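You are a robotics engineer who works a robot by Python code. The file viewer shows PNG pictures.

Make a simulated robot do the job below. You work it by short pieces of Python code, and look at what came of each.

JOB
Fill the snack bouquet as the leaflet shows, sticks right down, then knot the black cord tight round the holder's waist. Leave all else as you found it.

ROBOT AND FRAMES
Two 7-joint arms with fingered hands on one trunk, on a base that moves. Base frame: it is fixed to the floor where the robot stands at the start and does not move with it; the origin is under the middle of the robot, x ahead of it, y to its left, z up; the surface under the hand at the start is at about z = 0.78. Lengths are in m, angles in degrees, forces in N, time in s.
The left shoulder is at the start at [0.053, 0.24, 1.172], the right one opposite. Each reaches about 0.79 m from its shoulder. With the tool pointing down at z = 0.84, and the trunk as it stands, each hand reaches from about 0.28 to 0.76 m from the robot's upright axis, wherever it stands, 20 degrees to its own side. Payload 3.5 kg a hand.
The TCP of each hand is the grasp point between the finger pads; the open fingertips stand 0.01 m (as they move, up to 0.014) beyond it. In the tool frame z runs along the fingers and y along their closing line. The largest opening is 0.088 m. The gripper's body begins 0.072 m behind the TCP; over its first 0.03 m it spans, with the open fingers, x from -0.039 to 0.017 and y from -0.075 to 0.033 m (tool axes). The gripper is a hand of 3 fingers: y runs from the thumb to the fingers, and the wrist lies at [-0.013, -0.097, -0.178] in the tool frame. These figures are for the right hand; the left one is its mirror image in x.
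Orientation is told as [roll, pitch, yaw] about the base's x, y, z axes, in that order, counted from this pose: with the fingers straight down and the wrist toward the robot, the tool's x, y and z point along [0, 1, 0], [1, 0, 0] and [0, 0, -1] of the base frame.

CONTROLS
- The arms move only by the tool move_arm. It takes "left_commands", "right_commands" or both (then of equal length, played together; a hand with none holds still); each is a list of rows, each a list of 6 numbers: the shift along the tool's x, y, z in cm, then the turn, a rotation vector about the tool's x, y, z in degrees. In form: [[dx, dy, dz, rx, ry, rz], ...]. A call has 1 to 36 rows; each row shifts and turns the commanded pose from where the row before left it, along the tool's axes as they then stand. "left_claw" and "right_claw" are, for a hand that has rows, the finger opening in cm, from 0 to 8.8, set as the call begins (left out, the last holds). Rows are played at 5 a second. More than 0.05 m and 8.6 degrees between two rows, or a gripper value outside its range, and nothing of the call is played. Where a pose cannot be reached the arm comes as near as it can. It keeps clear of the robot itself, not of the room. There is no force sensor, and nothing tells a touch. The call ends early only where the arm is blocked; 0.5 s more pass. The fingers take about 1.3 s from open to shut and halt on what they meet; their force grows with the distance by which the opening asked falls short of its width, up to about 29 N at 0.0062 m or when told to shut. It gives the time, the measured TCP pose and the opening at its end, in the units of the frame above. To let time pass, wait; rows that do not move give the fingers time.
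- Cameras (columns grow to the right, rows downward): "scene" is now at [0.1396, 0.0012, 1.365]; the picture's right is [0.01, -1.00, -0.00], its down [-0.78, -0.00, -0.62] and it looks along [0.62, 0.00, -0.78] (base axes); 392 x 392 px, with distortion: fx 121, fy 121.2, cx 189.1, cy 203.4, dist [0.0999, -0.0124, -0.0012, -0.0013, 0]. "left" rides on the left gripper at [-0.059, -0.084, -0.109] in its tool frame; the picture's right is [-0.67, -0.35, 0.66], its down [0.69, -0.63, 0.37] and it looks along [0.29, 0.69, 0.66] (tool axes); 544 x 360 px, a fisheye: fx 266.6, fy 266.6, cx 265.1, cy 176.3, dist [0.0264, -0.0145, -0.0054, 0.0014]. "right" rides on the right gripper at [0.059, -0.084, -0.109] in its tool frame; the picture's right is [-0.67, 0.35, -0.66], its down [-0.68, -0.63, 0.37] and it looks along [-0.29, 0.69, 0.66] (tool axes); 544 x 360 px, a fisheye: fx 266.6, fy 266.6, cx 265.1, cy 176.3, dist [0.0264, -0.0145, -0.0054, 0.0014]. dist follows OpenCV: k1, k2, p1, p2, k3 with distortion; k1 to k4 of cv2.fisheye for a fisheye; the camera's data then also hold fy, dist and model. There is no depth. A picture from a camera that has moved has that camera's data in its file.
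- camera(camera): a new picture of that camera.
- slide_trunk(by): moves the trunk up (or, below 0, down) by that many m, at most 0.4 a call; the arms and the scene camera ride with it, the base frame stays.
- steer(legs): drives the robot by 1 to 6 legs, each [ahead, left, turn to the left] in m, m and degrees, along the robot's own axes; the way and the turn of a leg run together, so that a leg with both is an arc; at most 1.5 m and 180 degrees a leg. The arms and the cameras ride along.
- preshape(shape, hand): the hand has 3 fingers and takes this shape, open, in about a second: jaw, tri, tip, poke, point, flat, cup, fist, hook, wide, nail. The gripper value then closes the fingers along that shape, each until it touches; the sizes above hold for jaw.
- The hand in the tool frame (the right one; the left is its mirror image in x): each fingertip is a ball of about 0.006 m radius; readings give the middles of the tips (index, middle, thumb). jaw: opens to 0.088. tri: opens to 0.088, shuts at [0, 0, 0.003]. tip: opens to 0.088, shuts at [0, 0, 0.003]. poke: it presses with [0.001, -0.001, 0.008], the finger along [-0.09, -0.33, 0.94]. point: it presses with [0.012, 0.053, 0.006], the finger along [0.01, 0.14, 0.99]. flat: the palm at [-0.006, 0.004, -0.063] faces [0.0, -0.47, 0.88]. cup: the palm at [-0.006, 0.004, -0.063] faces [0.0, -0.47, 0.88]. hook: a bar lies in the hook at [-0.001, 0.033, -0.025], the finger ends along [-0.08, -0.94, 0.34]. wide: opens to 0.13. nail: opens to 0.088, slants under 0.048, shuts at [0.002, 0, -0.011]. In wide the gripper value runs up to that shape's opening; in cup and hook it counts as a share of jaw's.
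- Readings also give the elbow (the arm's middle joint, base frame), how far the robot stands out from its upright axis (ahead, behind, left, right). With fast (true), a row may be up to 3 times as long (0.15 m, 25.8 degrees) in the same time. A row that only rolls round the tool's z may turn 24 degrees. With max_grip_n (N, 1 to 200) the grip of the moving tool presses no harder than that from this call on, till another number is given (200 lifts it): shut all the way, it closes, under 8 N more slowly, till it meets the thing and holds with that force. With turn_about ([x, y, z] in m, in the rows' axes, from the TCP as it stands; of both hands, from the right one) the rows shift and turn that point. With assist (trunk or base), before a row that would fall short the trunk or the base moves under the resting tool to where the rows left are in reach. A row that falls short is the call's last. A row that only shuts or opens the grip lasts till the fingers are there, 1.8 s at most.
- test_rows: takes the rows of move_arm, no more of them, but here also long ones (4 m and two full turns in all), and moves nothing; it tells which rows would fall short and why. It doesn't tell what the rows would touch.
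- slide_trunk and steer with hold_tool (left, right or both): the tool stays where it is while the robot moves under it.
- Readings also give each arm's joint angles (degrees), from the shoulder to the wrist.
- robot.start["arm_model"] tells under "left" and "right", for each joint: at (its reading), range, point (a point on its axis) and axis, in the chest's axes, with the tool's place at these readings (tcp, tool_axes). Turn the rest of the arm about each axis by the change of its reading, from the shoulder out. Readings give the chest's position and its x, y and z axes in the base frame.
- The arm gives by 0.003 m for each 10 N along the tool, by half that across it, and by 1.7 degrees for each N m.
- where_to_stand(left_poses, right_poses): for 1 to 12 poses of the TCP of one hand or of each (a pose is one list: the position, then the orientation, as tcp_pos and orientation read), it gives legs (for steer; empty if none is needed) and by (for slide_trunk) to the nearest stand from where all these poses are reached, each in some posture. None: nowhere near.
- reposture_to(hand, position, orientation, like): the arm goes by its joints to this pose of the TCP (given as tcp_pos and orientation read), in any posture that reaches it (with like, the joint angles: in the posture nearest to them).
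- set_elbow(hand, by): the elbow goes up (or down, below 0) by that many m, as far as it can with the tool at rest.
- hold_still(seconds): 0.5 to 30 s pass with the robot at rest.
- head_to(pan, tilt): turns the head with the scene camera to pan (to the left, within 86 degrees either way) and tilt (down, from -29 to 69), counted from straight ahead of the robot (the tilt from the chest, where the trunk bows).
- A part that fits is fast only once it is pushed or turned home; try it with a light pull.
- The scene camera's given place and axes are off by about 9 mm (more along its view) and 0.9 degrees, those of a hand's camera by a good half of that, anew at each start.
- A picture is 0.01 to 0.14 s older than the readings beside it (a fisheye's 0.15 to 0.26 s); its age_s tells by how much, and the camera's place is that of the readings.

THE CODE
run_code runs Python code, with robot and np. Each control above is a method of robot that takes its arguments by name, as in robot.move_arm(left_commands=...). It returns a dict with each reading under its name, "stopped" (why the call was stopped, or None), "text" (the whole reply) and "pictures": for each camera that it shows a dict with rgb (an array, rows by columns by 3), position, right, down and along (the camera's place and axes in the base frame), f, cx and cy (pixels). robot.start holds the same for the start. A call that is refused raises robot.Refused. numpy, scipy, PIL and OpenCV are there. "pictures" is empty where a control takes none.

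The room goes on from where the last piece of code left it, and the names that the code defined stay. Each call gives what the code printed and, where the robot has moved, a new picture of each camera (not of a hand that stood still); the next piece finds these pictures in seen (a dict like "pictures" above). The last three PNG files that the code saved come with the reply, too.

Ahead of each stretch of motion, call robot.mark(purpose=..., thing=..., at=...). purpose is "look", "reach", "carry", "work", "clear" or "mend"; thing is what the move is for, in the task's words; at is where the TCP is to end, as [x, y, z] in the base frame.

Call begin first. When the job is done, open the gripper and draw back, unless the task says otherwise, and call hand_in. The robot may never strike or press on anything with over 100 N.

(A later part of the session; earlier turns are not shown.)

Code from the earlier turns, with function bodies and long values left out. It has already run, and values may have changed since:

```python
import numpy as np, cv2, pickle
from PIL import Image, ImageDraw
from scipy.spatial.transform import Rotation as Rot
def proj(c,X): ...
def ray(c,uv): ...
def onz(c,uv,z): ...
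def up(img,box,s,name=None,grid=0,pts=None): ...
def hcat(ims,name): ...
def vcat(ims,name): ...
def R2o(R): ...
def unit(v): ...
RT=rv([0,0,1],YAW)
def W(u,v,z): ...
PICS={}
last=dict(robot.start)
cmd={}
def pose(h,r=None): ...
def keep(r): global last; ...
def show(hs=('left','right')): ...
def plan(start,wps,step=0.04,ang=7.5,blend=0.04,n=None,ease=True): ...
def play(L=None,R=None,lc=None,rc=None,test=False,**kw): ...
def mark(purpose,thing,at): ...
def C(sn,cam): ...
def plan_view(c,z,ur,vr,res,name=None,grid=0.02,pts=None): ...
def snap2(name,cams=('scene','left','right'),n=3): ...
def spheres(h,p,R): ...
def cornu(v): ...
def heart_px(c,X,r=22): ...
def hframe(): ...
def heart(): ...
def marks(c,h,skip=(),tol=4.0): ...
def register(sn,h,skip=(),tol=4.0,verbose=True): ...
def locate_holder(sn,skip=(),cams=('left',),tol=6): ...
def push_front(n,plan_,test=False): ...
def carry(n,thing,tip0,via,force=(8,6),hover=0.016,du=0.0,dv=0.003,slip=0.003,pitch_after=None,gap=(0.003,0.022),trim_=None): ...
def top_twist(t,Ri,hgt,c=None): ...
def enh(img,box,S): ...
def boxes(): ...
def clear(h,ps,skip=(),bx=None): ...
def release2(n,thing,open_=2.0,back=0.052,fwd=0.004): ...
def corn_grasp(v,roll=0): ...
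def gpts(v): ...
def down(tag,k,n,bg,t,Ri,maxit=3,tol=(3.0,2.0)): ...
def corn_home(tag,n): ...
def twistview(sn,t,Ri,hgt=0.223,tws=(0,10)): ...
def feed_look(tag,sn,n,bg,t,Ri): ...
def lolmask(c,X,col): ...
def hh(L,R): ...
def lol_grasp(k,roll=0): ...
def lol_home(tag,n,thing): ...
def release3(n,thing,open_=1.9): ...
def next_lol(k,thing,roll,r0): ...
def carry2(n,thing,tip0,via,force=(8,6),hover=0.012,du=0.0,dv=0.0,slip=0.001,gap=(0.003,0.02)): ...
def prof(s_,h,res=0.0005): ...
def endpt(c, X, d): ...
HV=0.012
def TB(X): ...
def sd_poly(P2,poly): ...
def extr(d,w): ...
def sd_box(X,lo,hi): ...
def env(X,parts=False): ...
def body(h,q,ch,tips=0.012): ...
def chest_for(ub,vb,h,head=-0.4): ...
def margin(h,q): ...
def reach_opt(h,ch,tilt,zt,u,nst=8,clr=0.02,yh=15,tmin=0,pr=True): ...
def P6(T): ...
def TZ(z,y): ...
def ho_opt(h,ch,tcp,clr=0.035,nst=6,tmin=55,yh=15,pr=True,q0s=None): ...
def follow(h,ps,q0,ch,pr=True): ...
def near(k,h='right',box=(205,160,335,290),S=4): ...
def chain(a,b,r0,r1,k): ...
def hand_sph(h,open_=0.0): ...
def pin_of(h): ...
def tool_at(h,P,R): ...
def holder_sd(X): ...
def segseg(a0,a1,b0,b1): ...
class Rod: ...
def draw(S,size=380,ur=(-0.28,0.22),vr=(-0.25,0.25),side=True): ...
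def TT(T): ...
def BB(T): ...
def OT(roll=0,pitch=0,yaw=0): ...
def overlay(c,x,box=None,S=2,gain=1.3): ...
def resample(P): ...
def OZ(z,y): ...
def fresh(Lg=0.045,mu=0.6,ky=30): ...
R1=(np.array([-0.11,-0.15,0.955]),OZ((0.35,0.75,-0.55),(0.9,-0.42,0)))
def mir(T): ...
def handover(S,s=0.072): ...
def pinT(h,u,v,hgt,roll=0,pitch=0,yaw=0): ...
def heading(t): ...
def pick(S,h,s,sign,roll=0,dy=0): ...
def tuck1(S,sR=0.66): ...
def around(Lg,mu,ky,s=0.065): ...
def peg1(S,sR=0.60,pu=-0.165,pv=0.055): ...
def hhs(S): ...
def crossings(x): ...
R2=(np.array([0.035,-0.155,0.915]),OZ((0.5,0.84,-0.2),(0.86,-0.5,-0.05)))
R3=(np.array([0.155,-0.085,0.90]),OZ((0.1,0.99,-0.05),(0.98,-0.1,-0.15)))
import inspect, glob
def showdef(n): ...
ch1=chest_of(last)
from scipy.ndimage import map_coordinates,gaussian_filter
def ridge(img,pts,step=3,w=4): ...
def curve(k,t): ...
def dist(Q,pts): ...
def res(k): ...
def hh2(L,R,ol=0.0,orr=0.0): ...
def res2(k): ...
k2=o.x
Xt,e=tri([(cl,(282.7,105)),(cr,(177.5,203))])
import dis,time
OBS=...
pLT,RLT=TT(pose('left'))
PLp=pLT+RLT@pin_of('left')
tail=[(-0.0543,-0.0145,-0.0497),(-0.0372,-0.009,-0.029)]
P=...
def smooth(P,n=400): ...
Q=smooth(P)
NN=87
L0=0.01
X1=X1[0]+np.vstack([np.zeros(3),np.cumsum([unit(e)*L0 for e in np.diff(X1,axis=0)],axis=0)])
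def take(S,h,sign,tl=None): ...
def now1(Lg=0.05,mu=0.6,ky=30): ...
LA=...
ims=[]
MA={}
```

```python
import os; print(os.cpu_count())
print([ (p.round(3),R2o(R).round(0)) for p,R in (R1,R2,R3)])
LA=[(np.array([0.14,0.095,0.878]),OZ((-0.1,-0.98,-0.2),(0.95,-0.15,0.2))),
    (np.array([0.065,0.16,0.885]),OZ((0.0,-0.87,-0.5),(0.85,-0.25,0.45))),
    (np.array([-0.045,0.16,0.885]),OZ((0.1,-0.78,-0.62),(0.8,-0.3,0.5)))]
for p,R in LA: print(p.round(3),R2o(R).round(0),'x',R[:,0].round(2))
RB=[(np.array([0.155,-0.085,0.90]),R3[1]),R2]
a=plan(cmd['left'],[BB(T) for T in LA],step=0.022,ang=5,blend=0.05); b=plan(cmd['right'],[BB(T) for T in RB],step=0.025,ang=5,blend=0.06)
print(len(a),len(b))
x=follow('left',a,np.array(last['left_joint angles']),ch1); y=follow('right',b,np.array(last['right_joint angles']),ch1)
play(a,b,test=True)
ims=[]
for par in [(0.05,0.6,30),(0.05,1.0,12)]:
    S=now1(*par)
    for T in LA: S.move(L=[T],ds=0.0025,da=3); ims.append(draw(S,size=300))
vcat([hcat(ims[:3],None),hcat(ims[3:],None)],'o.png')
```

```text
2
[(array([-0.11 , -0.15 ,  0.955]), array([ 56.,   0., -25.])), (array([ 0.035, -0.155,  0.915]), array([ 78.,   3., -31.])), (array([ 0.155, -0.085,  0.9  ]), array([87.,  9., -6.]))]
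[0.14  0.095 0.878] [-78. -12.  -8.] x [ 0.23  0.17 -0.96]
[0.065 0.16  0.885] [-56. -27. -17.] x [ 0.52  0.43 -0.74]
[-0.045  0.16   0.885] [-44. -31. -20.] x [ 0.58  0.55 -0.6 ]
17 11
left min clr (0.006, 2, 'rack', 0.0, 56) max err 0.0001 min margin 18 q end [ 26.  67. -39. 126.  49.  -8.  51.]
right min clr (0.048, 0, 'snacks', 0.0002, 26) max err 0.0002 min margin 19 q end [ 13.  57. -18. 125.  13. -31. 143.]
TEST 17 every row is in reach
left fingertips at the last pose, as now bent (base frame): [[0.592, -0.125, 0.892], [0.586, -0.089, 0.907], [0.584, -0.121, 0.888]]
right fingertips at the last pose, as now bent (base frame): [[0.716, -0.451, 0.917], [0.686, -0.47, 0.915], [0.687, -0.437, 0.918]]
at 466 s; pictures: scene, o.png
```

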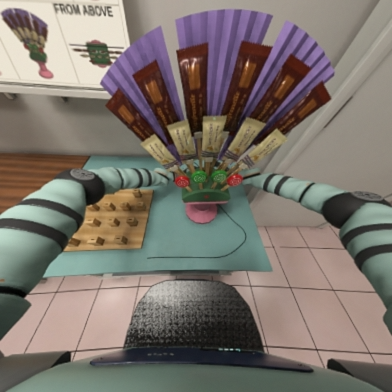

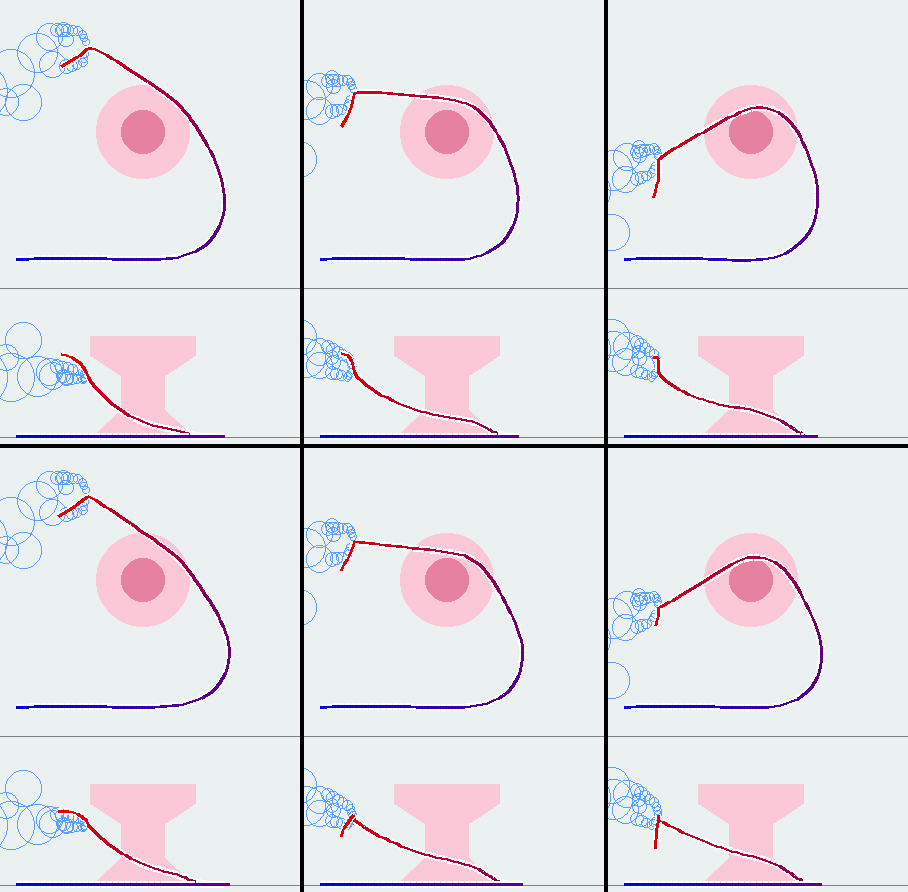

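```python
LA=[(np.array([0.142,0.085,0.89]),OT(-80,7,-6)),(np.array([0.07,0.155,0.895]),OT(-66,0,-3)),(np.array([-0.05,0.155,0.885]),OT(-62,-5,-15))]
for p,R in LA: print(p.round(3),R2o(R).round(0),'x',R[:,0].round(2))
a=plan(cmd['left'],[BB(T) for T in LA],step=0.022,ang=5,blend=0.05); b=plan(cmd['right'],[BB(T) for T in RB],step=0.025,ang=5,blend=0.06)
print(len(a),len(b))
x=follow('left',a,np.array(last['left_joint angles']),ch1); y=follow('right',b,np.array(last['right_joint angles']),ch1)
play(a,b,test=True)
ims=[]
for par in [(0.05,0.6,30),(0.05,1.0,20)]:
    S=now1(*par)
    for T in LA: S.move(L=[T],ds=0.0025,da=3); ims.append(draw(S,size=300))
vcat([hcat(ims[:3],None),hcat(ims[3:],None)],'o.png')
```

```text
[0.142 0.085 0.89 ] [-80.  -1.   1.] x [ 0.02  0.17 -0.98]
[0.07  0.155 0.895] [-66.  -0.  -3.] x [ 0.02  0.41 -0.91]
[-0.05   0.155  0.885] [-62.   2. -19.] x [ 0.12  0.45 -0.88]
16 11
left min clr (0.025, 0, 'tray', 0.0, 43) max err 0.0002 min margin 24 q end [  84.   78. -102.  120.   44.   14.   97.]
right min clr (0.048, 0, 'snacks', 0.0002, 26) max err 0.0002 min margin 19 q end [ 13.  57. -18. 125.  13. -31. 143.]
TEST 16 every row is in reach
left fingertips at the last pose, as now bent (base frame): [[0.593, -0.129, 0.89], [0.597, -0.091, 0.899], [0.584, -0.125, 0.89]]
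right fingertips at the last pose, as now bent (base frame): [[0.716, -0.451, 0.917], [0.686, -0.47, 0.915], [0.687, -0.437, 0.918]]
at 466 s; pictures: scene, o.png
```

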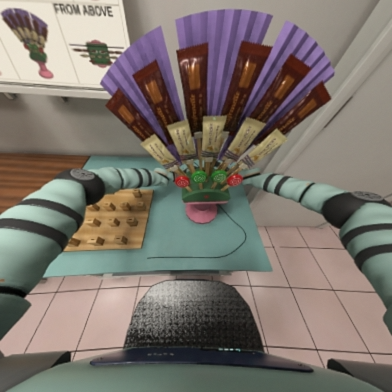

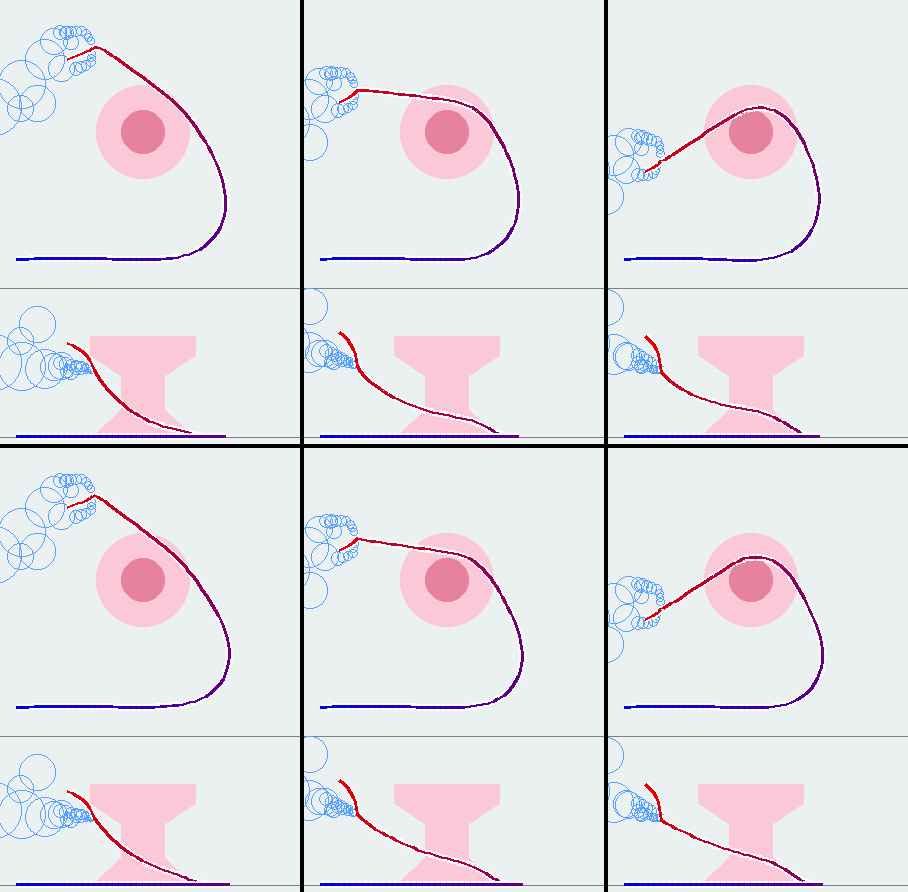

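```python
mark('work','black cord',a[-1][0])
r=play(a,b,max_grip_n=5)
keep(robot.hold_still(seconds=0.5)); snap2('k25'); show()
ims=[up(np.clip(PICS['k25'][h]['rgb']*1.3,0,255).astype(np.uint8),(0,0,544,360),2,grid=40) for h in('left','right')]
ims[0].save('l.png'); ims[1].save('r.png')
plan_view(C('k25','scene'),0.7827,(0.1,-0.28),(0.3,-0.3),0.0007,'o.png',grid=0.05)
```

```text
left rows 16 err mm [ 0.2  1.  -2.6] deg [ 0.04 -0.17  0.11] gap 0.0001
right rows 16 err mm [-1.2  0.7 -1.5] deg [0.16 0.32 0.21] gap 0.0199
left uvz [-0.0497  0.1561  0.8825] rpy(table) [-62.    2.2 -19.3] gap 0.0001 q [82.0, 79.0, -100.5, 120.7, 43.3, 13.1, 96.8] elb [-0.22  0.54  1.12]
right uvz [ 0.0338 -0.1543  0.9135] rpy(table) [ 78.4   3.  -31.1] gap 0.0199 q [12.5, 59.3, -18.8, 126.2, 9.8, -31.1, 147.5] elb [-0.37 -0.44  0.94]
t 471.0 stopped None
at 471 s; pictures: scene, right, left, l.png, r.png, o.png
```

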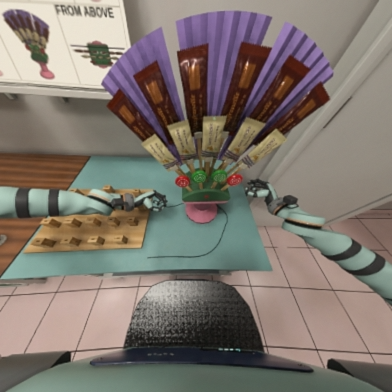

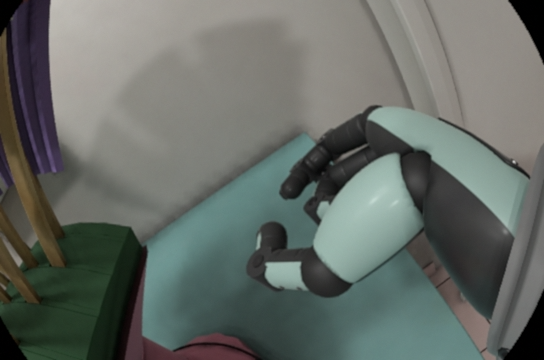

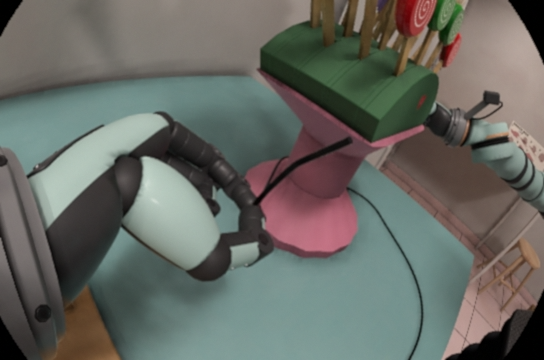

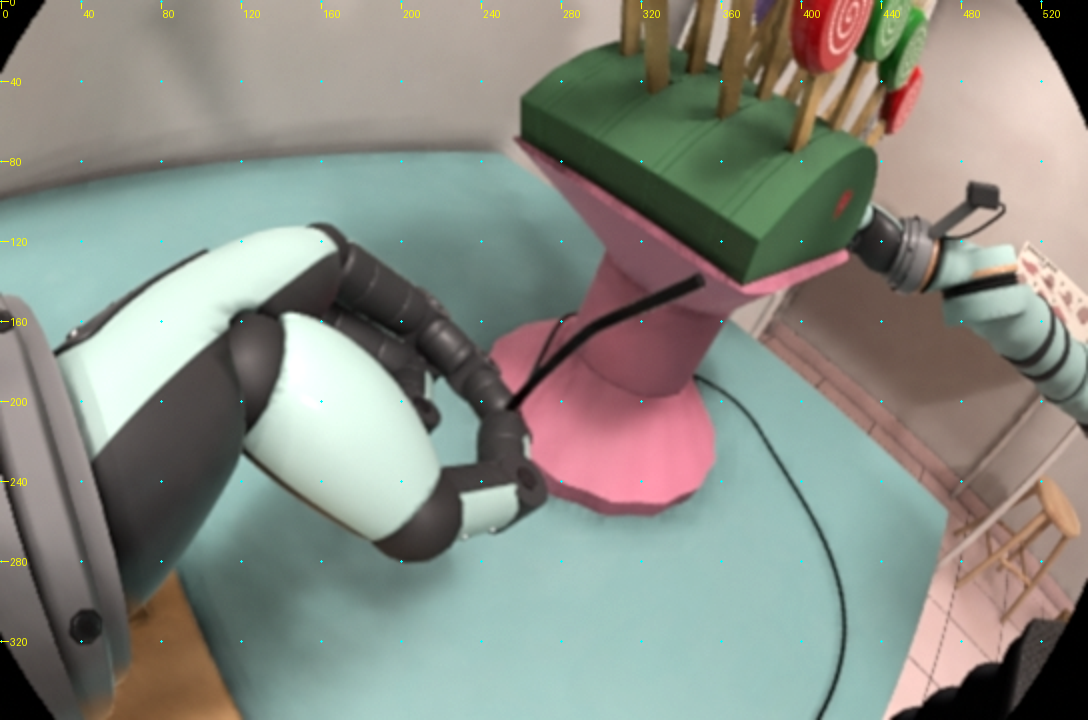

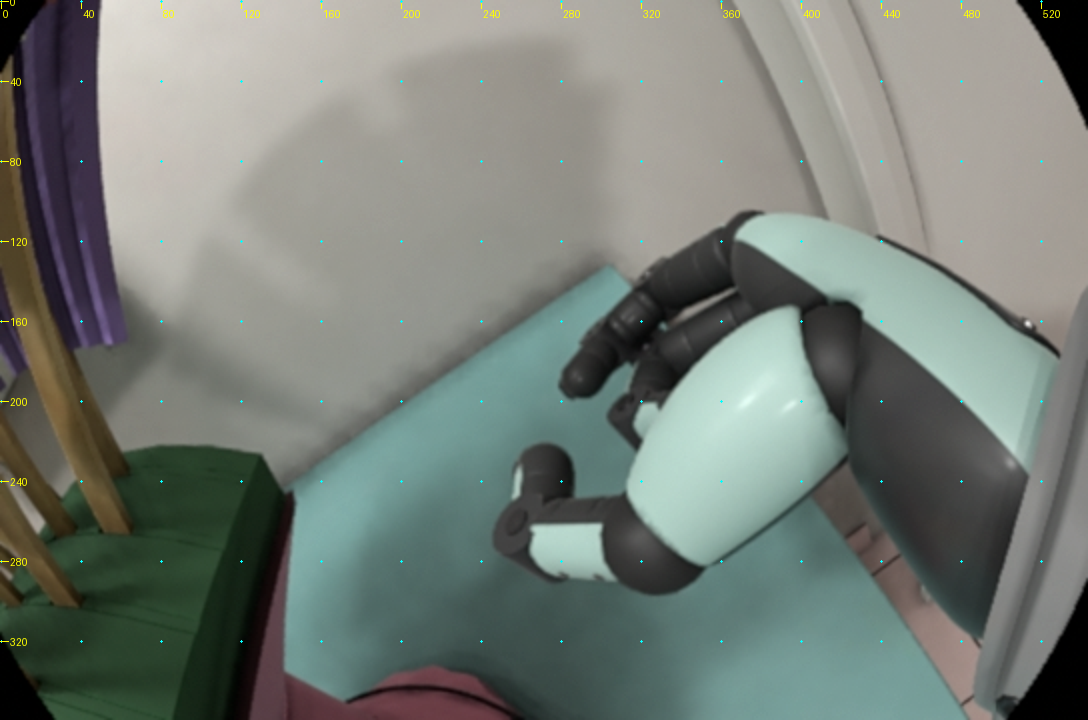

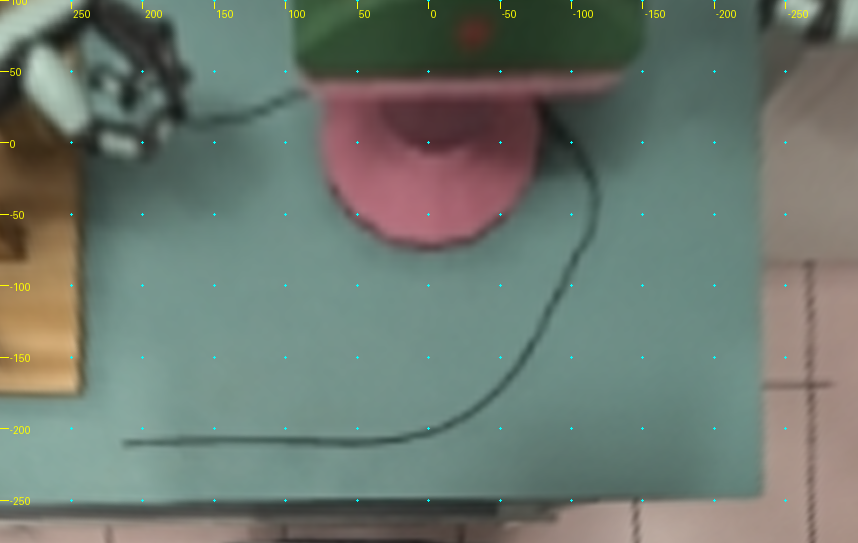

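```python
cl=C('k25','left'); pL,RLm=pose('left'); P0=pL+RLm@pin_of('left')
def onsph(c,uv,Cn,r):
    d=ray(c,uv); o=np.array(c['position']); b_=(Cn-o)@d; q=b_*b_-((Cn-o)@(Cn-o)-r*r); q=np.sqrt(max(q,0)); return o+d*(b_-q),o+d*(b_+q)
def width(img,p,d,w=8):
    g=img.astype(float).mean(2); nn=np.array([-d[1],d[0]])/np.hypot(*d); o=np.arange(-w,w+.01,0.1); v=np.mean([map_coordinates(g,[p[1]+t*d[1]/np.hypot(*d)+o*nn[1],p[0]+t*d[0]/np.hypot(*d)+o*nn[0]],order=1) for t in(-2,0,2)],0); lo=v.min(); i=v.argmin()
    l=(v[:i]<(v[:20].mean()+lo)/2).sum(); r=(v[i:]<(v[-20:].mean()+lo)/2).sum(); return (l+r)*0.1
K=onsph(cl,(296,165),P0,0.042)[0]; T_=onsph(cl,(349,140.5),K,0.027)
print('kink',RLm.T@(K-pL),TB(K)-TB(P0)); 
for t in T_: print('tip',RLm.T@(t-pL),TB(t)-TB(P0),np.linalg.norm(t-cl['position']))
print(width(cl['rgb'],(340,144.5),(2,-1)),width(cl['rgb'],(315,156),(2,-1)),width(cl['rgb'],(280,179),(1,-1)), 'before',width(PICS['k24']['left']['rgb'],(282.3,113),(0,1)),np.linalg.norm(Xt-C('k24','left')['position']))
ims=[up(np.clip(PICS[k]['left']['rgb']*1.4,0,255).astype(np.uint8),(220,80,380,240),4,grid=20) for k in('k24','k25')]+[up(np.clip(PICS['k25']['scene']['rgb']*1.4,0,255).astype(np.uint8),(125,170,205,230),8,pts=proj(C('k25','scene'),np.array([P0,K,T_[0]])))]
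hcat(ims,'o.png')
```

```text
kink [-0.039  -0.0136 -0.0235] [-0.0116  0.0002  0.0404]
tip [-0.0612 -0.0281 -0.0285] [-0.0265 -0.001   0.0629] 0.0961379109409132
tip [-0.062  -0.0126 -0.0093] [-0.0179 -0.0223  0.054 ] 0.12075242011099259
6.800000000000001 5.9 5.2 before 7.6000000000000005 0.09074555335584596
at 471 s; pictures: o.png
```

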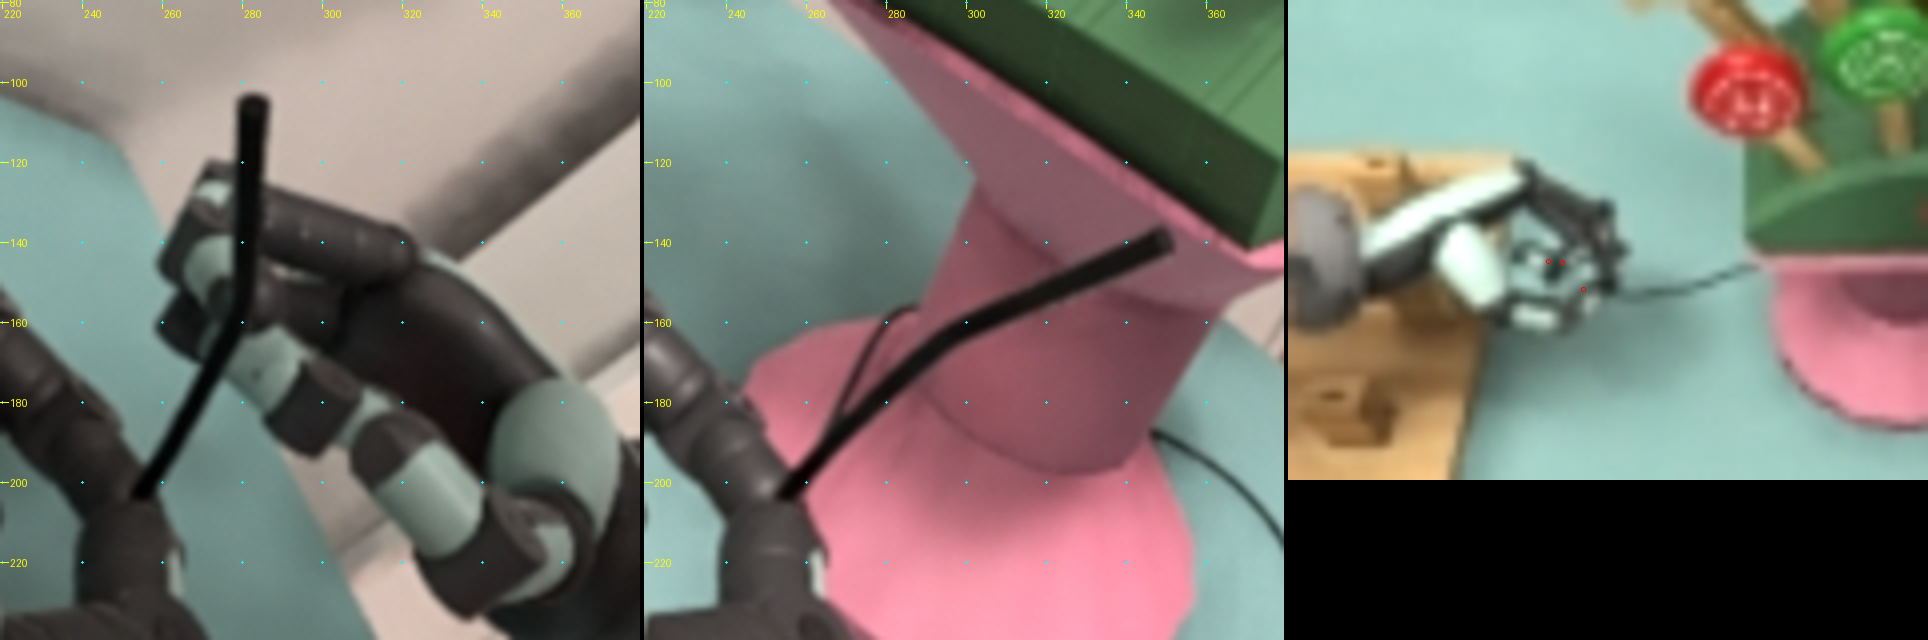

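```python
cs=C('k25','scene'); cr=C('k25','right')
# holder check: waist outline in the left picture
th=np.linspace(0,2*np.pi,60); ring=lambda r,z:np.stack([r*np.cos(th),HV+r*np.sin(th),0*th+z],1)
RINGS=np.vstack([ring(0.036,0.828),ring(0.036,0.883),ring(0.077,0.788)])
S=now1(0.05,1.0,20); S.move(L=LA[:-1]+[TT(pose('left'))],ds=0.0025,da=3)
overlay(cl,np.vstack([RINGS,S.x]),(200,100,460,360),4).save('l.png')
hcat([overlay(cr,np.vstack([RINGS,S.x]),(130,280,330,360),4),overlay(cs,np.vstack([RINGS[::3],S.x]),(135,185,255,275),6)],'r.png')
pts=ridge(cl['rgb'],[(385,219),(400,246),(414,275),(420,300),(421,320),(417,340),(410,357)],step=12)
print([TB(onz(cl,q,0.7827)).round(4)[:2] for q in pts])
```

```text
[array([-0.0793, -0.0919]), array([-0.0962, -0.0833]), array([-0.1125, -0.0754]), array([-0.1282, -0.0679]), array([-0.1433, -0.0597]), array([-0.1575, -0.0504]), array([-0.1704, -0.0397]), array([-0.182 , -0.0275]), array([-0.1918, -0.0136]), array([-0.1995,  0.0015]), array([-0.2048,  0.0174]), array([-0.2082,  0.0335]), array([-0.2099,  0.0492])]
at 471 s; pictures: l.png, r.png
```

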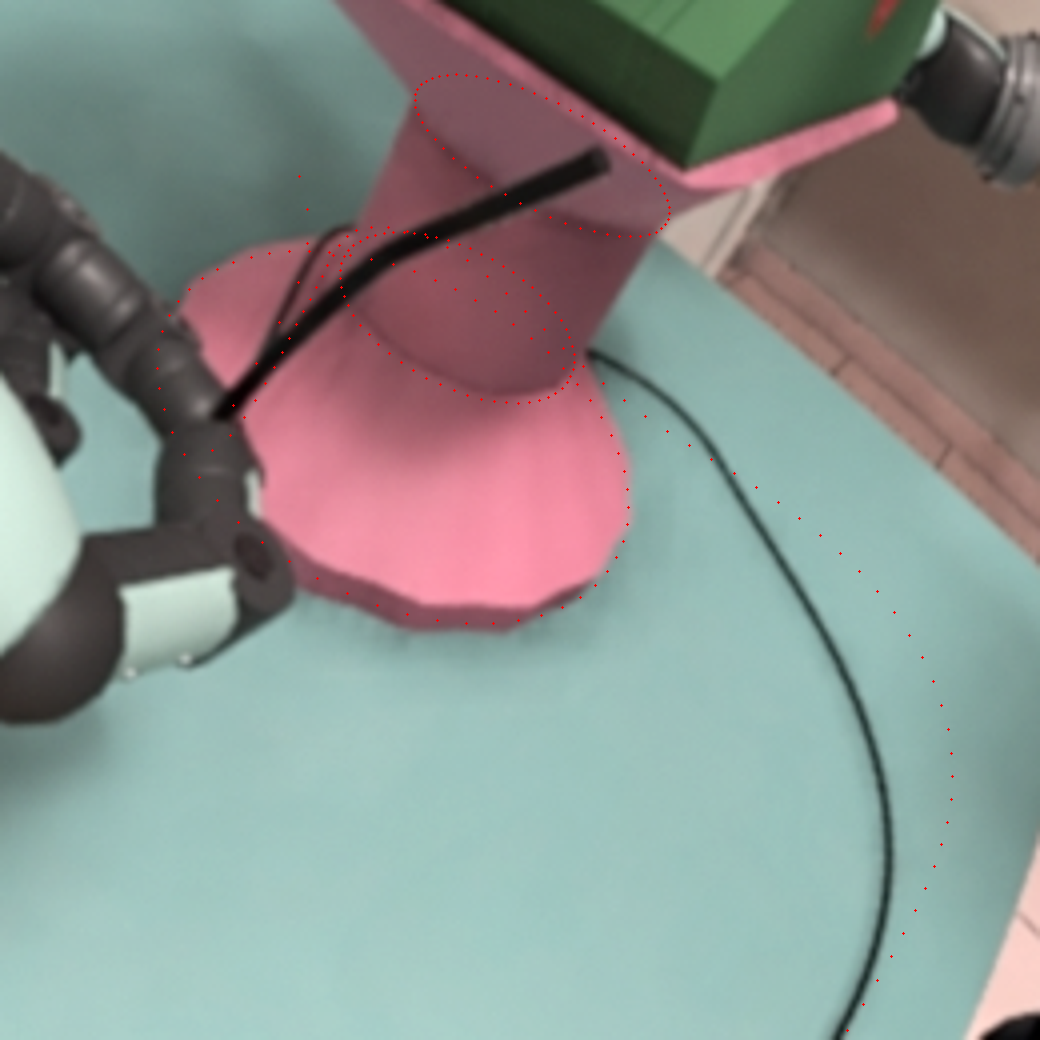

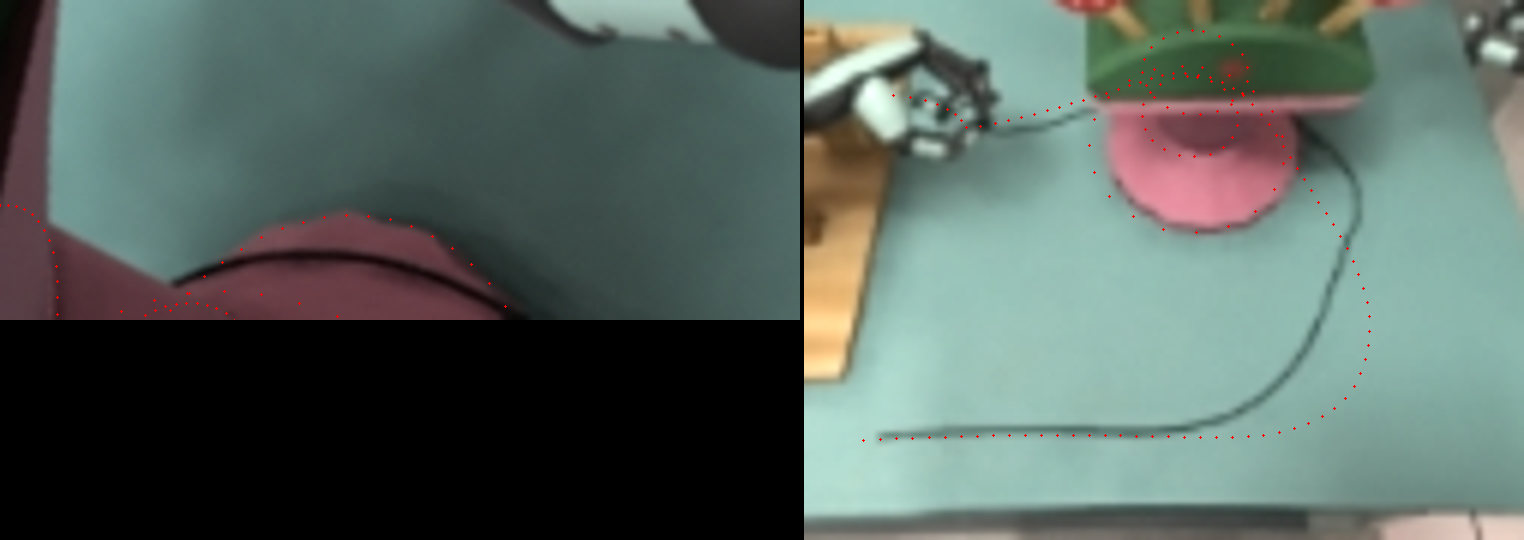

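```python
code13='''
from scipy.linalg import cho_factor,cho_solve
class Rod2(Rod):
    """spring (Lg) in parallel with joint friction (Lf = longest level cantilever that friction alone holds)"""
    def __init__(S,x,Lg=0.04,Lf=0.05,mu=0.6,muh=0.8,muc=0.6,ky=3.0):
        Rod.__init__(S,x,Lg,mu,muc,ky); S.Lf=Lf; S.muh=muh; S.d0=S.D@S.x; S.openfric=0.0
    def contacts(S,x,m=0.0015):
        I,Wt,Nn,G,MU=Rod.contacts(S,x,m); k=(MU==S.mu)&(Wt[:,0]==1)&(Nn[:,2]<0.9999); MU[k]=S.muh; return I,Wt,Nn,G,MU
    def step(S,iters=7):
        x0=S.x.copy(); x=x0.copy(); kb2=S.Lg**3/L0**3; kb=(S.Lf**2/2/S.ky)/L0**3; y_=S.ky*L0**2; ks=1e4; kc=1e3; kg=1e4; cd=0.6; eps=4e-5
        S.sph={h:(p+hand_sph(h,S.open[h])[:,:3]@R.T,hand_sph(h,S.open[h])[:,3]) for h,(p,R) in S.hands.items()}
        gi=[];gx=[]
        for h,(s,tl) in S.grip.items():
            p,R=S.hands[h]; P=p+R@pin_of(h); tdir=R@tl; i=int(s/L0); a=s-i*L0; gi+=[i,i+1]; gx+=[P-tdir*a,P+tdir*(L0-a)]
        gi=np.array(gi,int); gx=np.array(gx).reshape(-1,3)
        I,Wt,Nn,G,MU=S.contacts(x); k=(G<0)&(MU>0); fI,fW,fN,fF=I[k],Wt[k],Nn[k],MU[k]*kc*-G[k]
        fP=np.eye(3)-fN[:,:,None]*fN[:,None]
        def scat(g,H,I,Wt,gv,Hm):
            np.add.at(g,I,Wt[...,None]*gv[:,None]); one=Wt[:,1]==0; one&=Wt[:,2]==0; one&=Wt[:,3]==0
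            np.add.at(H,(I[one,0],I[one,0]),Hm[one]*Wt[one,0,None,None]**2); o=~one
            if o.any(): np.add.at(H,(I[o][:,:,None],I[o][:,None,:]),Wt[o][:,:,None,None,None]*Wt[o][:,None,:,None,None]*Hm[o][:,None,None])
        for it in range(iters):
            if it: I,Wt,Nn,G,MU=S.contacts(x)
            xl=x.copy(); base=(xl[I]*Wt[...,None]).sum(1)
            def E(y):
                e=np.linalg.norm(np.diff(y,axis=0),axis=1)-L0; gg=np.minimum(G+(((y[I]*Wt[...,None]).sum(1)-base)*Nn).sum(1),0); ut=np.einsum('kij,kj->ki',fP,((y-x0)[fI]*fW[...,None]).sum(1))
                c=S.D@y; m=np.linalg.norm(c-S.d0,axis=1)
                return 0.5*ks*e@e+0.5*kb2*(c**2).sum()+kb*np.where(m<y_,0.5*m*m,y_*m-0.5*y_*y_).sum()+L0*y[:,2].sum()+0.5*kc*gg@gg+0.5*kg*((y[gi]-gx)**2).sum()+0.5*cd*((y-x0)**2).sum()+fF@np.sqrt((ut**2).sum(1)+eps**2)
            c=S.D@x; el=c-S.d0; w=kb*np.minimum(1,y_/(np.linalg.norm(el,axis=1)+1e-15))
            g=S.D.T@(w[:,None]*el+kb2*c)+cd*(x-x0); g[:,2]+=L0; H=np.zeros((NN,NN,3,3)); a=np.arange(NN-1)
            e=np.diff(x,axis=0); l=np.linalg.norm(e,axis=1); t=e/l[:,None]; f=ks*(l-L0); g[:-1]-=f[:,None]*t; g[1:]+=f[:,None]*t
            tt=t[:,:,None]*t[:,None]; K=ks*tt+(np.maximum(f,0)/l)[:,None,None]*(np.eye(3)-tt); H[a,a]+=K; H[a+1,a+1]+=K; H[a,a+1]-=K; H[a+1,a]-=K
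            k=G<2e-5; scat(g,H,I[k],Wt[k],kc*np.minimum(G[k],0)[:,None]*Nn[k],kc*Nn[k][:,:,None]*Nn[k][:,None])
            ut=np.einsum('kij,kj->ki',fP,((x-x0)[fI]*fW[...,None]).sum(1)); nr=np.sqrt((ut**2).sum(1)+eps**2)
            scat(g,H,fI,fW,(fF/nr)[:,None]*ut,(fF/nr)[:,None,None]*fP)
            g[gi]+=kg*(x[gi]-gx); H[gi,gi]+=kg*np.eye(3)
            HB=S.D.T@((w+kb2)[:,None]*S.D)+cd*np.eye(NN)
            for j in range(3): H[:,:,j,j]+=HB
            Hm=H.transpose(0,2,1,3).reshape(3*NN,3*NN)
            dx=-cho_solve(cho_factor(Hm,check_finite=False,overwrite_a=True),g.ravel(),check_finite=False).reshape(-1,3); mx=np.abs(dx).max(); al=min(1,0.0013/mx); E0=E(x)
            for k in range(6):
                if E(x+al*dx)<=E0: break
                al*=0.4
            x=x+al*dx
            if mx<1.5e-5: break
        S.x=x
        t0=x0[2:]-x0[:-2]; t1=x[2:]-x[:-2]; t0/=np.linalg.norm(t0,axis=1,keepdims=True); t1/=np.linalg.norm(t1,axis=1,keepdims=True)
        S.d0=S.d0-((S.d0*t1).sum(1)/(1+(t0*t1).sum(1)))[:,None]*(t0+t1); el=S.D@x-S.d0; el-=(el*t1).sum(1)[:,None]*t1; m=np.linalg.norm(el,axis=1)+1e-12; S.d0=S.d0+el*np.maximum(0,1-y_/m)[:,None]
        return np.abs(x-x0).max()
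def cdist(Q,pts):
    A=Q[:-1];d=Q[1:]-A; t=np.clip(((pts[:,None]-A)*d).sum(2)/(d*d).sum(1),0,1); return np.linalg.norm(pts[:,None]-A-t[...,None]*d,axis=2).min(1)
'''
open('lib13.py','w').write(code13); exec(code13)
# observed cord at k25
cs2=dict(cs); cs2['position']=np.array(cs['position'])+RT@np.array([-0.001,0.011,0])
oR=ridge(cr['rgb'],[(176,350),(190,345.5),(208,343.7),(230,346),(256,357)],step=8,w=3)
oL=np.vstack([ridge(cl['rgb'],[(271,180),(278,164)],step=6,w=2.5),ridge(cl['rgb'],[(350,189),(362,194),(374,204),(385,219),(400,246),(414,275),(420,300),(421,320),(417,340),(410,357)],step=10,w=3)])
oS=np.array([(168.5,206.8),(174,206.3),(180,204.3)])
def err25(x):
    X=W(0,0,0)+x@RT.T
    return cdist(proj(cr,X[10:45]),oR).mean()*0.2/266*1000,cdist(proj(cl,X[8:]),oL).mean()*0.3/266*1000,cdist(proj(cs2,X[5:25]),oS).mean()*0.35/121*1000,np.linalg.norm(x[-1,:2]-[-0.2115,0.223])*1000
LAr=LA[:-1]+[TT(pose('left'))]
def run25(Lg,Lf,mu,muh):
    S=Rod2(X1,Lg,Lf,mu,muh); S.hands['left']=(pLT,RLT); S.take('left',1,(0.85,0.15,0.5)); S.settle(10); e0=np.linalg.norm(S.x-X1,axis=1)
    S.move(L=LAr,ds=0.003,da=3); return S,e0[:7].max()*1000,e0[7:30].max()*1000
t0=time.time(); FIT={}
for par in [(0.035,0.05,0.5,0.8),(0.035,0.07,0.5,0.8),(0.045,0.05,0.5,0.8),(0.045,0.07,0.5,0.8),(0.035,0.05,0.25,0.8),(0.045,0.07,0.25,0.8),(0.045,0.07,1.0,1.2),(0.025,0.07,0.5,0.8)]:
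    S,e1,e2=run25(*par); FIT[par]=S; print(par,round(e1,1),round(e2,1),np.round(err25(S.x),1),round(time.time()-t0))
```

```text
(0.035, 0.05, 0.5, 0.8) 6.4 3.5 [6.8 7.9 4.9 0.6] 3
(0.035, 0.07, 0.5, 0.8) 5.2 2.6 [7.8 6.9 5.4 0.4] 6
(0.045, 0.05, 0.5, 0.8) 4.8 3.9 [6.1 7.6 4.  0.4] 8
(0.045, 0.07, 0.5, 0.8) 4.4 3.0 [6.8 6.7 4.6 0.5] 11
(0.035, 0.05, 0.25, 0.8) 6.4 3.6 [0.7 3.2 4.6 0.8] 14
(0.045, 0.07, 0.25, 0.8) 4.4 3.0 [1.3 4.3 4.7 5. ] 17
(0.045, 0.07, 1.0, 1.2) 4.4 2.9 [10.2  9.2  6.3  0.5] 20
(0.025, 0.07, 0.5, 0.8) 5.7 2.4 [8.5 7.1 6.  0.3] 23
at 471 s; pictures: none, as the robot has not moved
```

```python
t0=time.time()
for par in [(0.035,0.035,0.25,0.8),(0.03,0.05,0.2,0.8),(0.035,0.035,0.35,1.2),(0.035,0.05,0.35,1.2),(0.04,0.04,0.3,1.0),(0.03,0.04,0.3,1.0),(0.035,0.05,0.15,0.6),(0.045,0.05,0.25,0.8),(0.035,0.05,0.5,1.6),(0.045,0.03,0.25,0.8),(0.04,0.055,0.3,1.2),(0.035,0.05,0.15,0.3)]:
    S,e1,e2=run25(*par); FIT[par]=S; print(par,round(e1,1),round(e2,1),np.round(err25(S.x),1),round(time.time()-t0))
best=min(FIT,key=lambda p:sum(err25(FIT[p].x))); print(best); S=FIT[best]
hcat([overlay(cl,S.x,(200,100,460,360),3),vcat([overlay(cr,S.x,(130,280,330,360),3),overlay(cs2,S.x,(135,185,255,275),5)],None)],'o.png')
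```

```text
(0.035, 0.035, 0.25, 0.8) 22.8 5.6 [1.3 4.3 4.1 0.9] 3
(0.03, 0.05, 0.2, 0.8) 7.0 3.5 [1.7 2.6 4.9 1. ] 6
(0.035, 0.035, 0.35, 1.2) 22.8 5.2 [2.8 7.1 4.9 0.8] 10
(0.035, 0.05, 0.35, 1.2) 6.4 3.5 [3.6 6.4 5.2 0.6] 12
(0.04, 0.04, 0.3, 1.0) 8.7 4.7 [1.5 5.5 4.3 0.7] 15
(0.03, 0.04, 0.3, 1.0) 29.6 4.6 [1.7 5.8 4.9 0.7] 19
(0.035, 0.05, 0.15, 0.6) 6.4 3.7 [5.4 6.  4.8 7.1] 22
(0.045, 0.05, 0.25, 0.8) 4.8 4.1 [0.5 3.1 3.9 0.9] 25
(0.035, 0.05, 0.5, 1.6) 6.4 3.5 [5.6 8.1 6.6 0.6] 27
(0.045, 0.03, 0.25, 0.8) 8.1 6.8 [1.3 4.6 3.2 0.9] 31
(0.04, 0.055, 0.3, 1.2) 5.4 3.4 [2.6 5.  5.  0.7] 33
(0.035, 0.05, 0.15, 0.3) 6.4 3.7 [ 5.6 14.6  2.7 14.8] 36
(0.045, 0.05, 0.25, 0.8)
at 471 s; pictures: o.png
```

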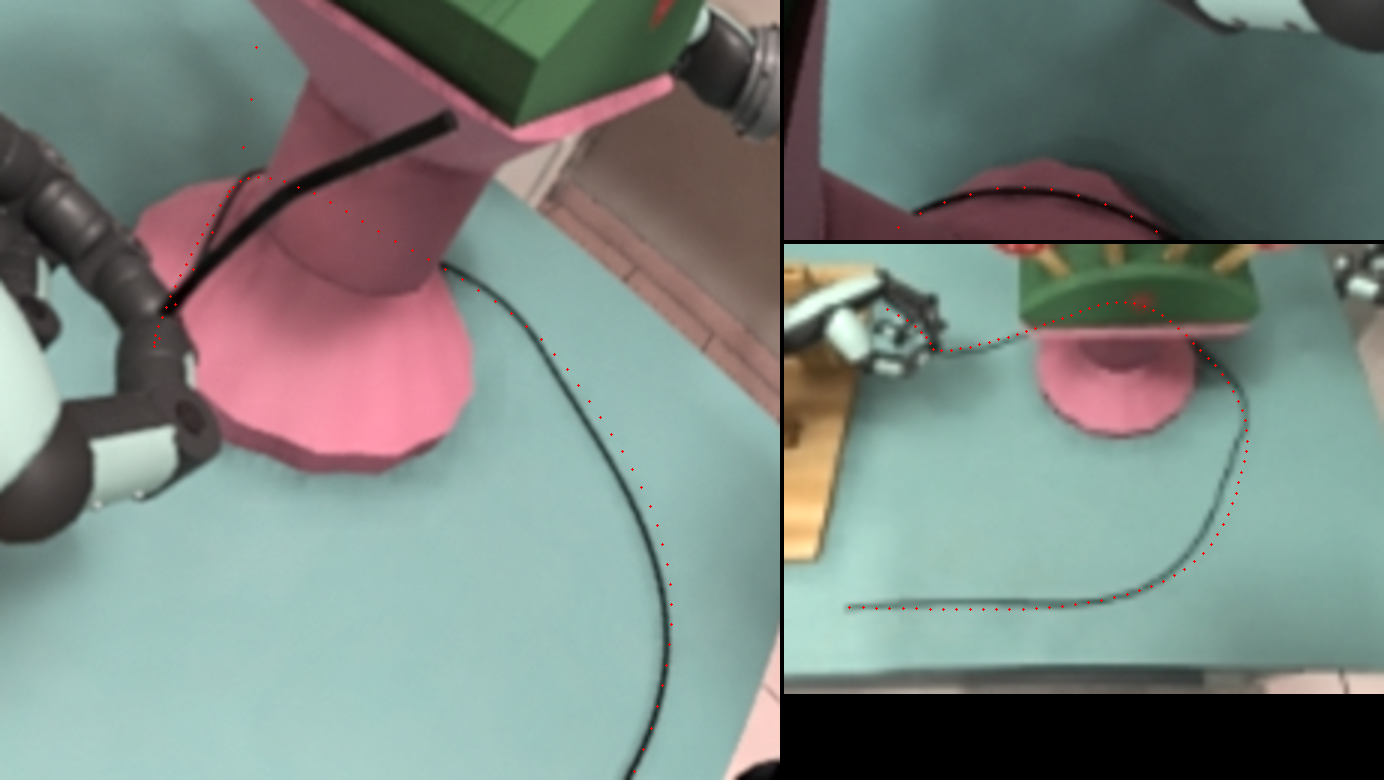

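```python
code14='''
def knotdet(x,upA=None,upB=None):
    """determinant of the cord closed far above (3 = overhand knot); ends leave upward"""
    A=x[0]+[0,0,1.0] if upA is None else np.array(upA); B=x[-1]+[0,0,1.0] if upB is None else np.array(upB)
    P=np.vstack([A,x,B]); Rq=Rot.from_rotvec([0.013,0.021,0.4]).as_matrix(); P=P@Rq.T; n=len(P); Q=np.roll(P,-1,0); d=Q-P; cr_=[]
    for i in range(n):
        j=np.arange(i+2,n if i else n-1)
        if not len(j): continue
        den=d[i,0]*d[j,1]-d[i,1]*d[j,0]+1e-18; r=P[j]-P[i]; s=(r[:,0]*d[j,1]-r[:,1]*d[j,0])/den; t=(r[:,0]*d[i,1]-r[:,1]*d[i,0])/den
        for k in np.nonzero((s>=0)&(s<1)&(t>=0)&(t<1))[0]:
            a,b=i+s[k],j[k]+t[k]; cr_.append((a,b) if P[i,2]+s[k]*d[i,2]>P[j[k],2]+t[k]*d[j[k],2] else (b,a))
    m=len(cr_)
    if m<3: return 1
    un=np.sort([c[1] for c in cr_]); M=np.zeros((m,m))
    for r,(o,u) in enumerate(cr_):
        k=np.searchsorted(un,u); M[r,np.searchsorted(un,o)%m]+=2; M[r,k%m]-=1; M[r,(k+1)%m]-=1
    return int(round(abs(np.linalg.det(M[1:,1:]))))
def grab(S,h,s,R,sign):
    P,t=S.at(s); S.hands[h]=tool_at(h,P,R); S.take(h,sign); return P
def grabflat(S,h,s,sign,roll=0):
    P,t=S.at(s); t=t*sign; yaw=np.degrees(np.arctan2(-t[0],t[1])); S.hands[h]=tool_at(h,P,OT(roll,0,yaw)); S.take(h,sign); return P,yaw
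def drop(S,h,n=30): del S.grip[h]; del S.hands[h]; S.settle(n)
def dr(S,t='',size=330):
    im=draw(S,size=size,ur=(-0.32,0.09),vr=(-0.2,0.25)); ImageDraw.Draw(im).text((4,4),t,fill='black'); return im
def sheet(ims,name,k=5): return vcat([hcat(ims[i:i+k],None) for i in range(0,len(ims),k)],name)
'''
open('lib14.py','w').write(code14); exec(code14)
PAR=(0.045,0.05,0.25,0.8)
def stageA(S,dA=0.235,vA=0.04):
    S=S.copy(); S.move(L=[pinT('left',-0.15,0.13,0.08,-62,0,-15),pinT('left',-dA+0.03,vA+0.01,0.06,-62,0,-10)],ds=0.003,da=3); return S
S0=stageA(FIT[PAR]); ims=[dr(S0,'A out')]
S=S0.copy(); grab(S,'right',0.038,OT(60,0,0),-1); ims.append(dr(S,'handover')); drop(S,'left')
S.move(R=[pinT('right',-0.245,0.03,0.025,45,-35,10)],ds=0.003,da=3)
P,yw=grabflat(S,'left',0.79,1); print(P,yw); ims.append(dr(S,'pick B')); S1=S.copy()
S.move(L=[pinT('left',P[0],P[1],0.04,0,0,yw),pinT('left',-0.15,0.09,0.07,0,0,-30)],ds=0.002,da=3); ims.append(dr(S))
S.move(L=[pinT('left',-0.125,-0.03,0.07,0,0,-15)],ds=0.002,da=3); ims.append(dr(S))
S.move(L=[pinT('left',-0.12,-0.035,0.015,0,0,-10)],R=[pinT('right',-0.24,0.04,0.05,45,-35,10)],ds=0.002,da=3); ims.append(dr(S))
S.move(L=[pinT('left',-0.115,0.025,0.012,0,0,-5)],ds=0.002,da=3); ims.append(dr(S,str(knotdet(S.x))))
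S.move(R=[pinT('right',-0.245,0.03,0.02,45,-35,10)],ds=0.002,da=3); drop(S,'left'); ims.append(dr(S,str(knotdet(S.x))))
sheet(ims,'o.png',4)
```

```text
[-0.216   0.1496  0.7826] 2.511821564442359
at 471 s; pictures: o.png
```

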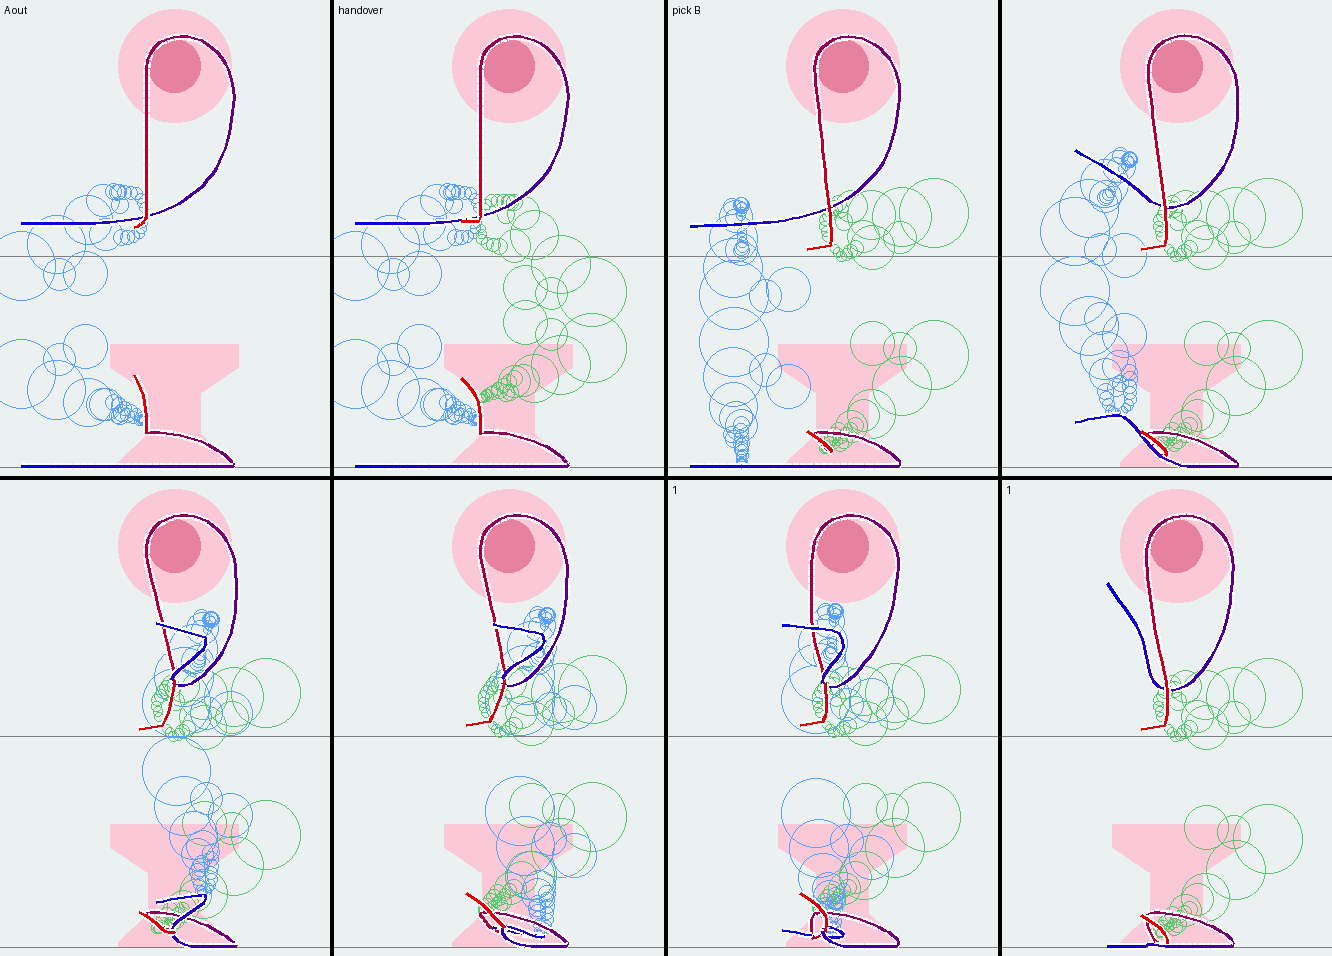

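```python
def settail(S,pts=((-0.0612,-0.0281,-0.0285),(-0.039,-0.0136,-0.0235))):
    p,R=S.hands['left']; s,_=S.grip['left']; P=[p+R@np.array(q) for q in pts]+[p+R@pin_of('left')]
    k=int(s/L0); ss=[s-0.069,s-0.042,s]
    for i in range(k+1): S.x[i]=[np.interp(i*L0,ss,np.array(P)[:,j]) for j in range(3)]
    S.grip['left']=(s,unit(R.T@(P[2]-P[1]))); S.d0[:k]=(S.D@S.x)[:k]; S.settle(15); return S
def start(par):
    if par not in FIT: FIT[par]=run25(*par)[0]
    return settail(FIT[par].copy())
S0=start(PAR)
def peg2(S,sR=0.56,pu=-0.165,pv=0.05,ph=0.035,LO=(-60,0,0),path=None,ims=None):
    S=S.copy(); D_=lambda t='':ims.append(dr(S,t+' %d'%knotdet(S.x,upB=S.x[-1]+[0,0.3,0]))) if ims is not None else None
    P,yw=grabflat(S,'right',sR,1); D_('%.3f %.3f %.0f'%(P[0],P[1],yw))
    S.move(R=[pinT('right',P[0],P[1],0.03,0,0,yw),pinT('right',-0.13,-0.05,0.11,0,0,15)],L=[pinT('left',-0.15,0.13,0.08,-62,0,-15)],ds=0.0025,da=3)
    S.move(L=[pinT('left',pu,pv,ph,*LO)],ds=0.0025,da=3); D_()
    for w in path or [(-0.12,0.04,0.14,0,0,5),(-0.17,0.08,0.14,0,0,5),(-0.22,0.05,0.10,0,0,5),(-0.225,-0.01,0.03,15,0,5)]:
        S.move(R=[pinT('right',*w)],ds=0.002,da=3); D_(str(hh2(S.hands['left'],S.hands['right'])[0]))
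    drop(S,'right',60); D_(); return S
ims=[]; t0=time.time(); S=peg2(S0,ims=ims); sheet(ims,'o.png',4); print(time.time()-t0)
```

```text
8.381226062774658
at 471 s; pictures: o.png
```

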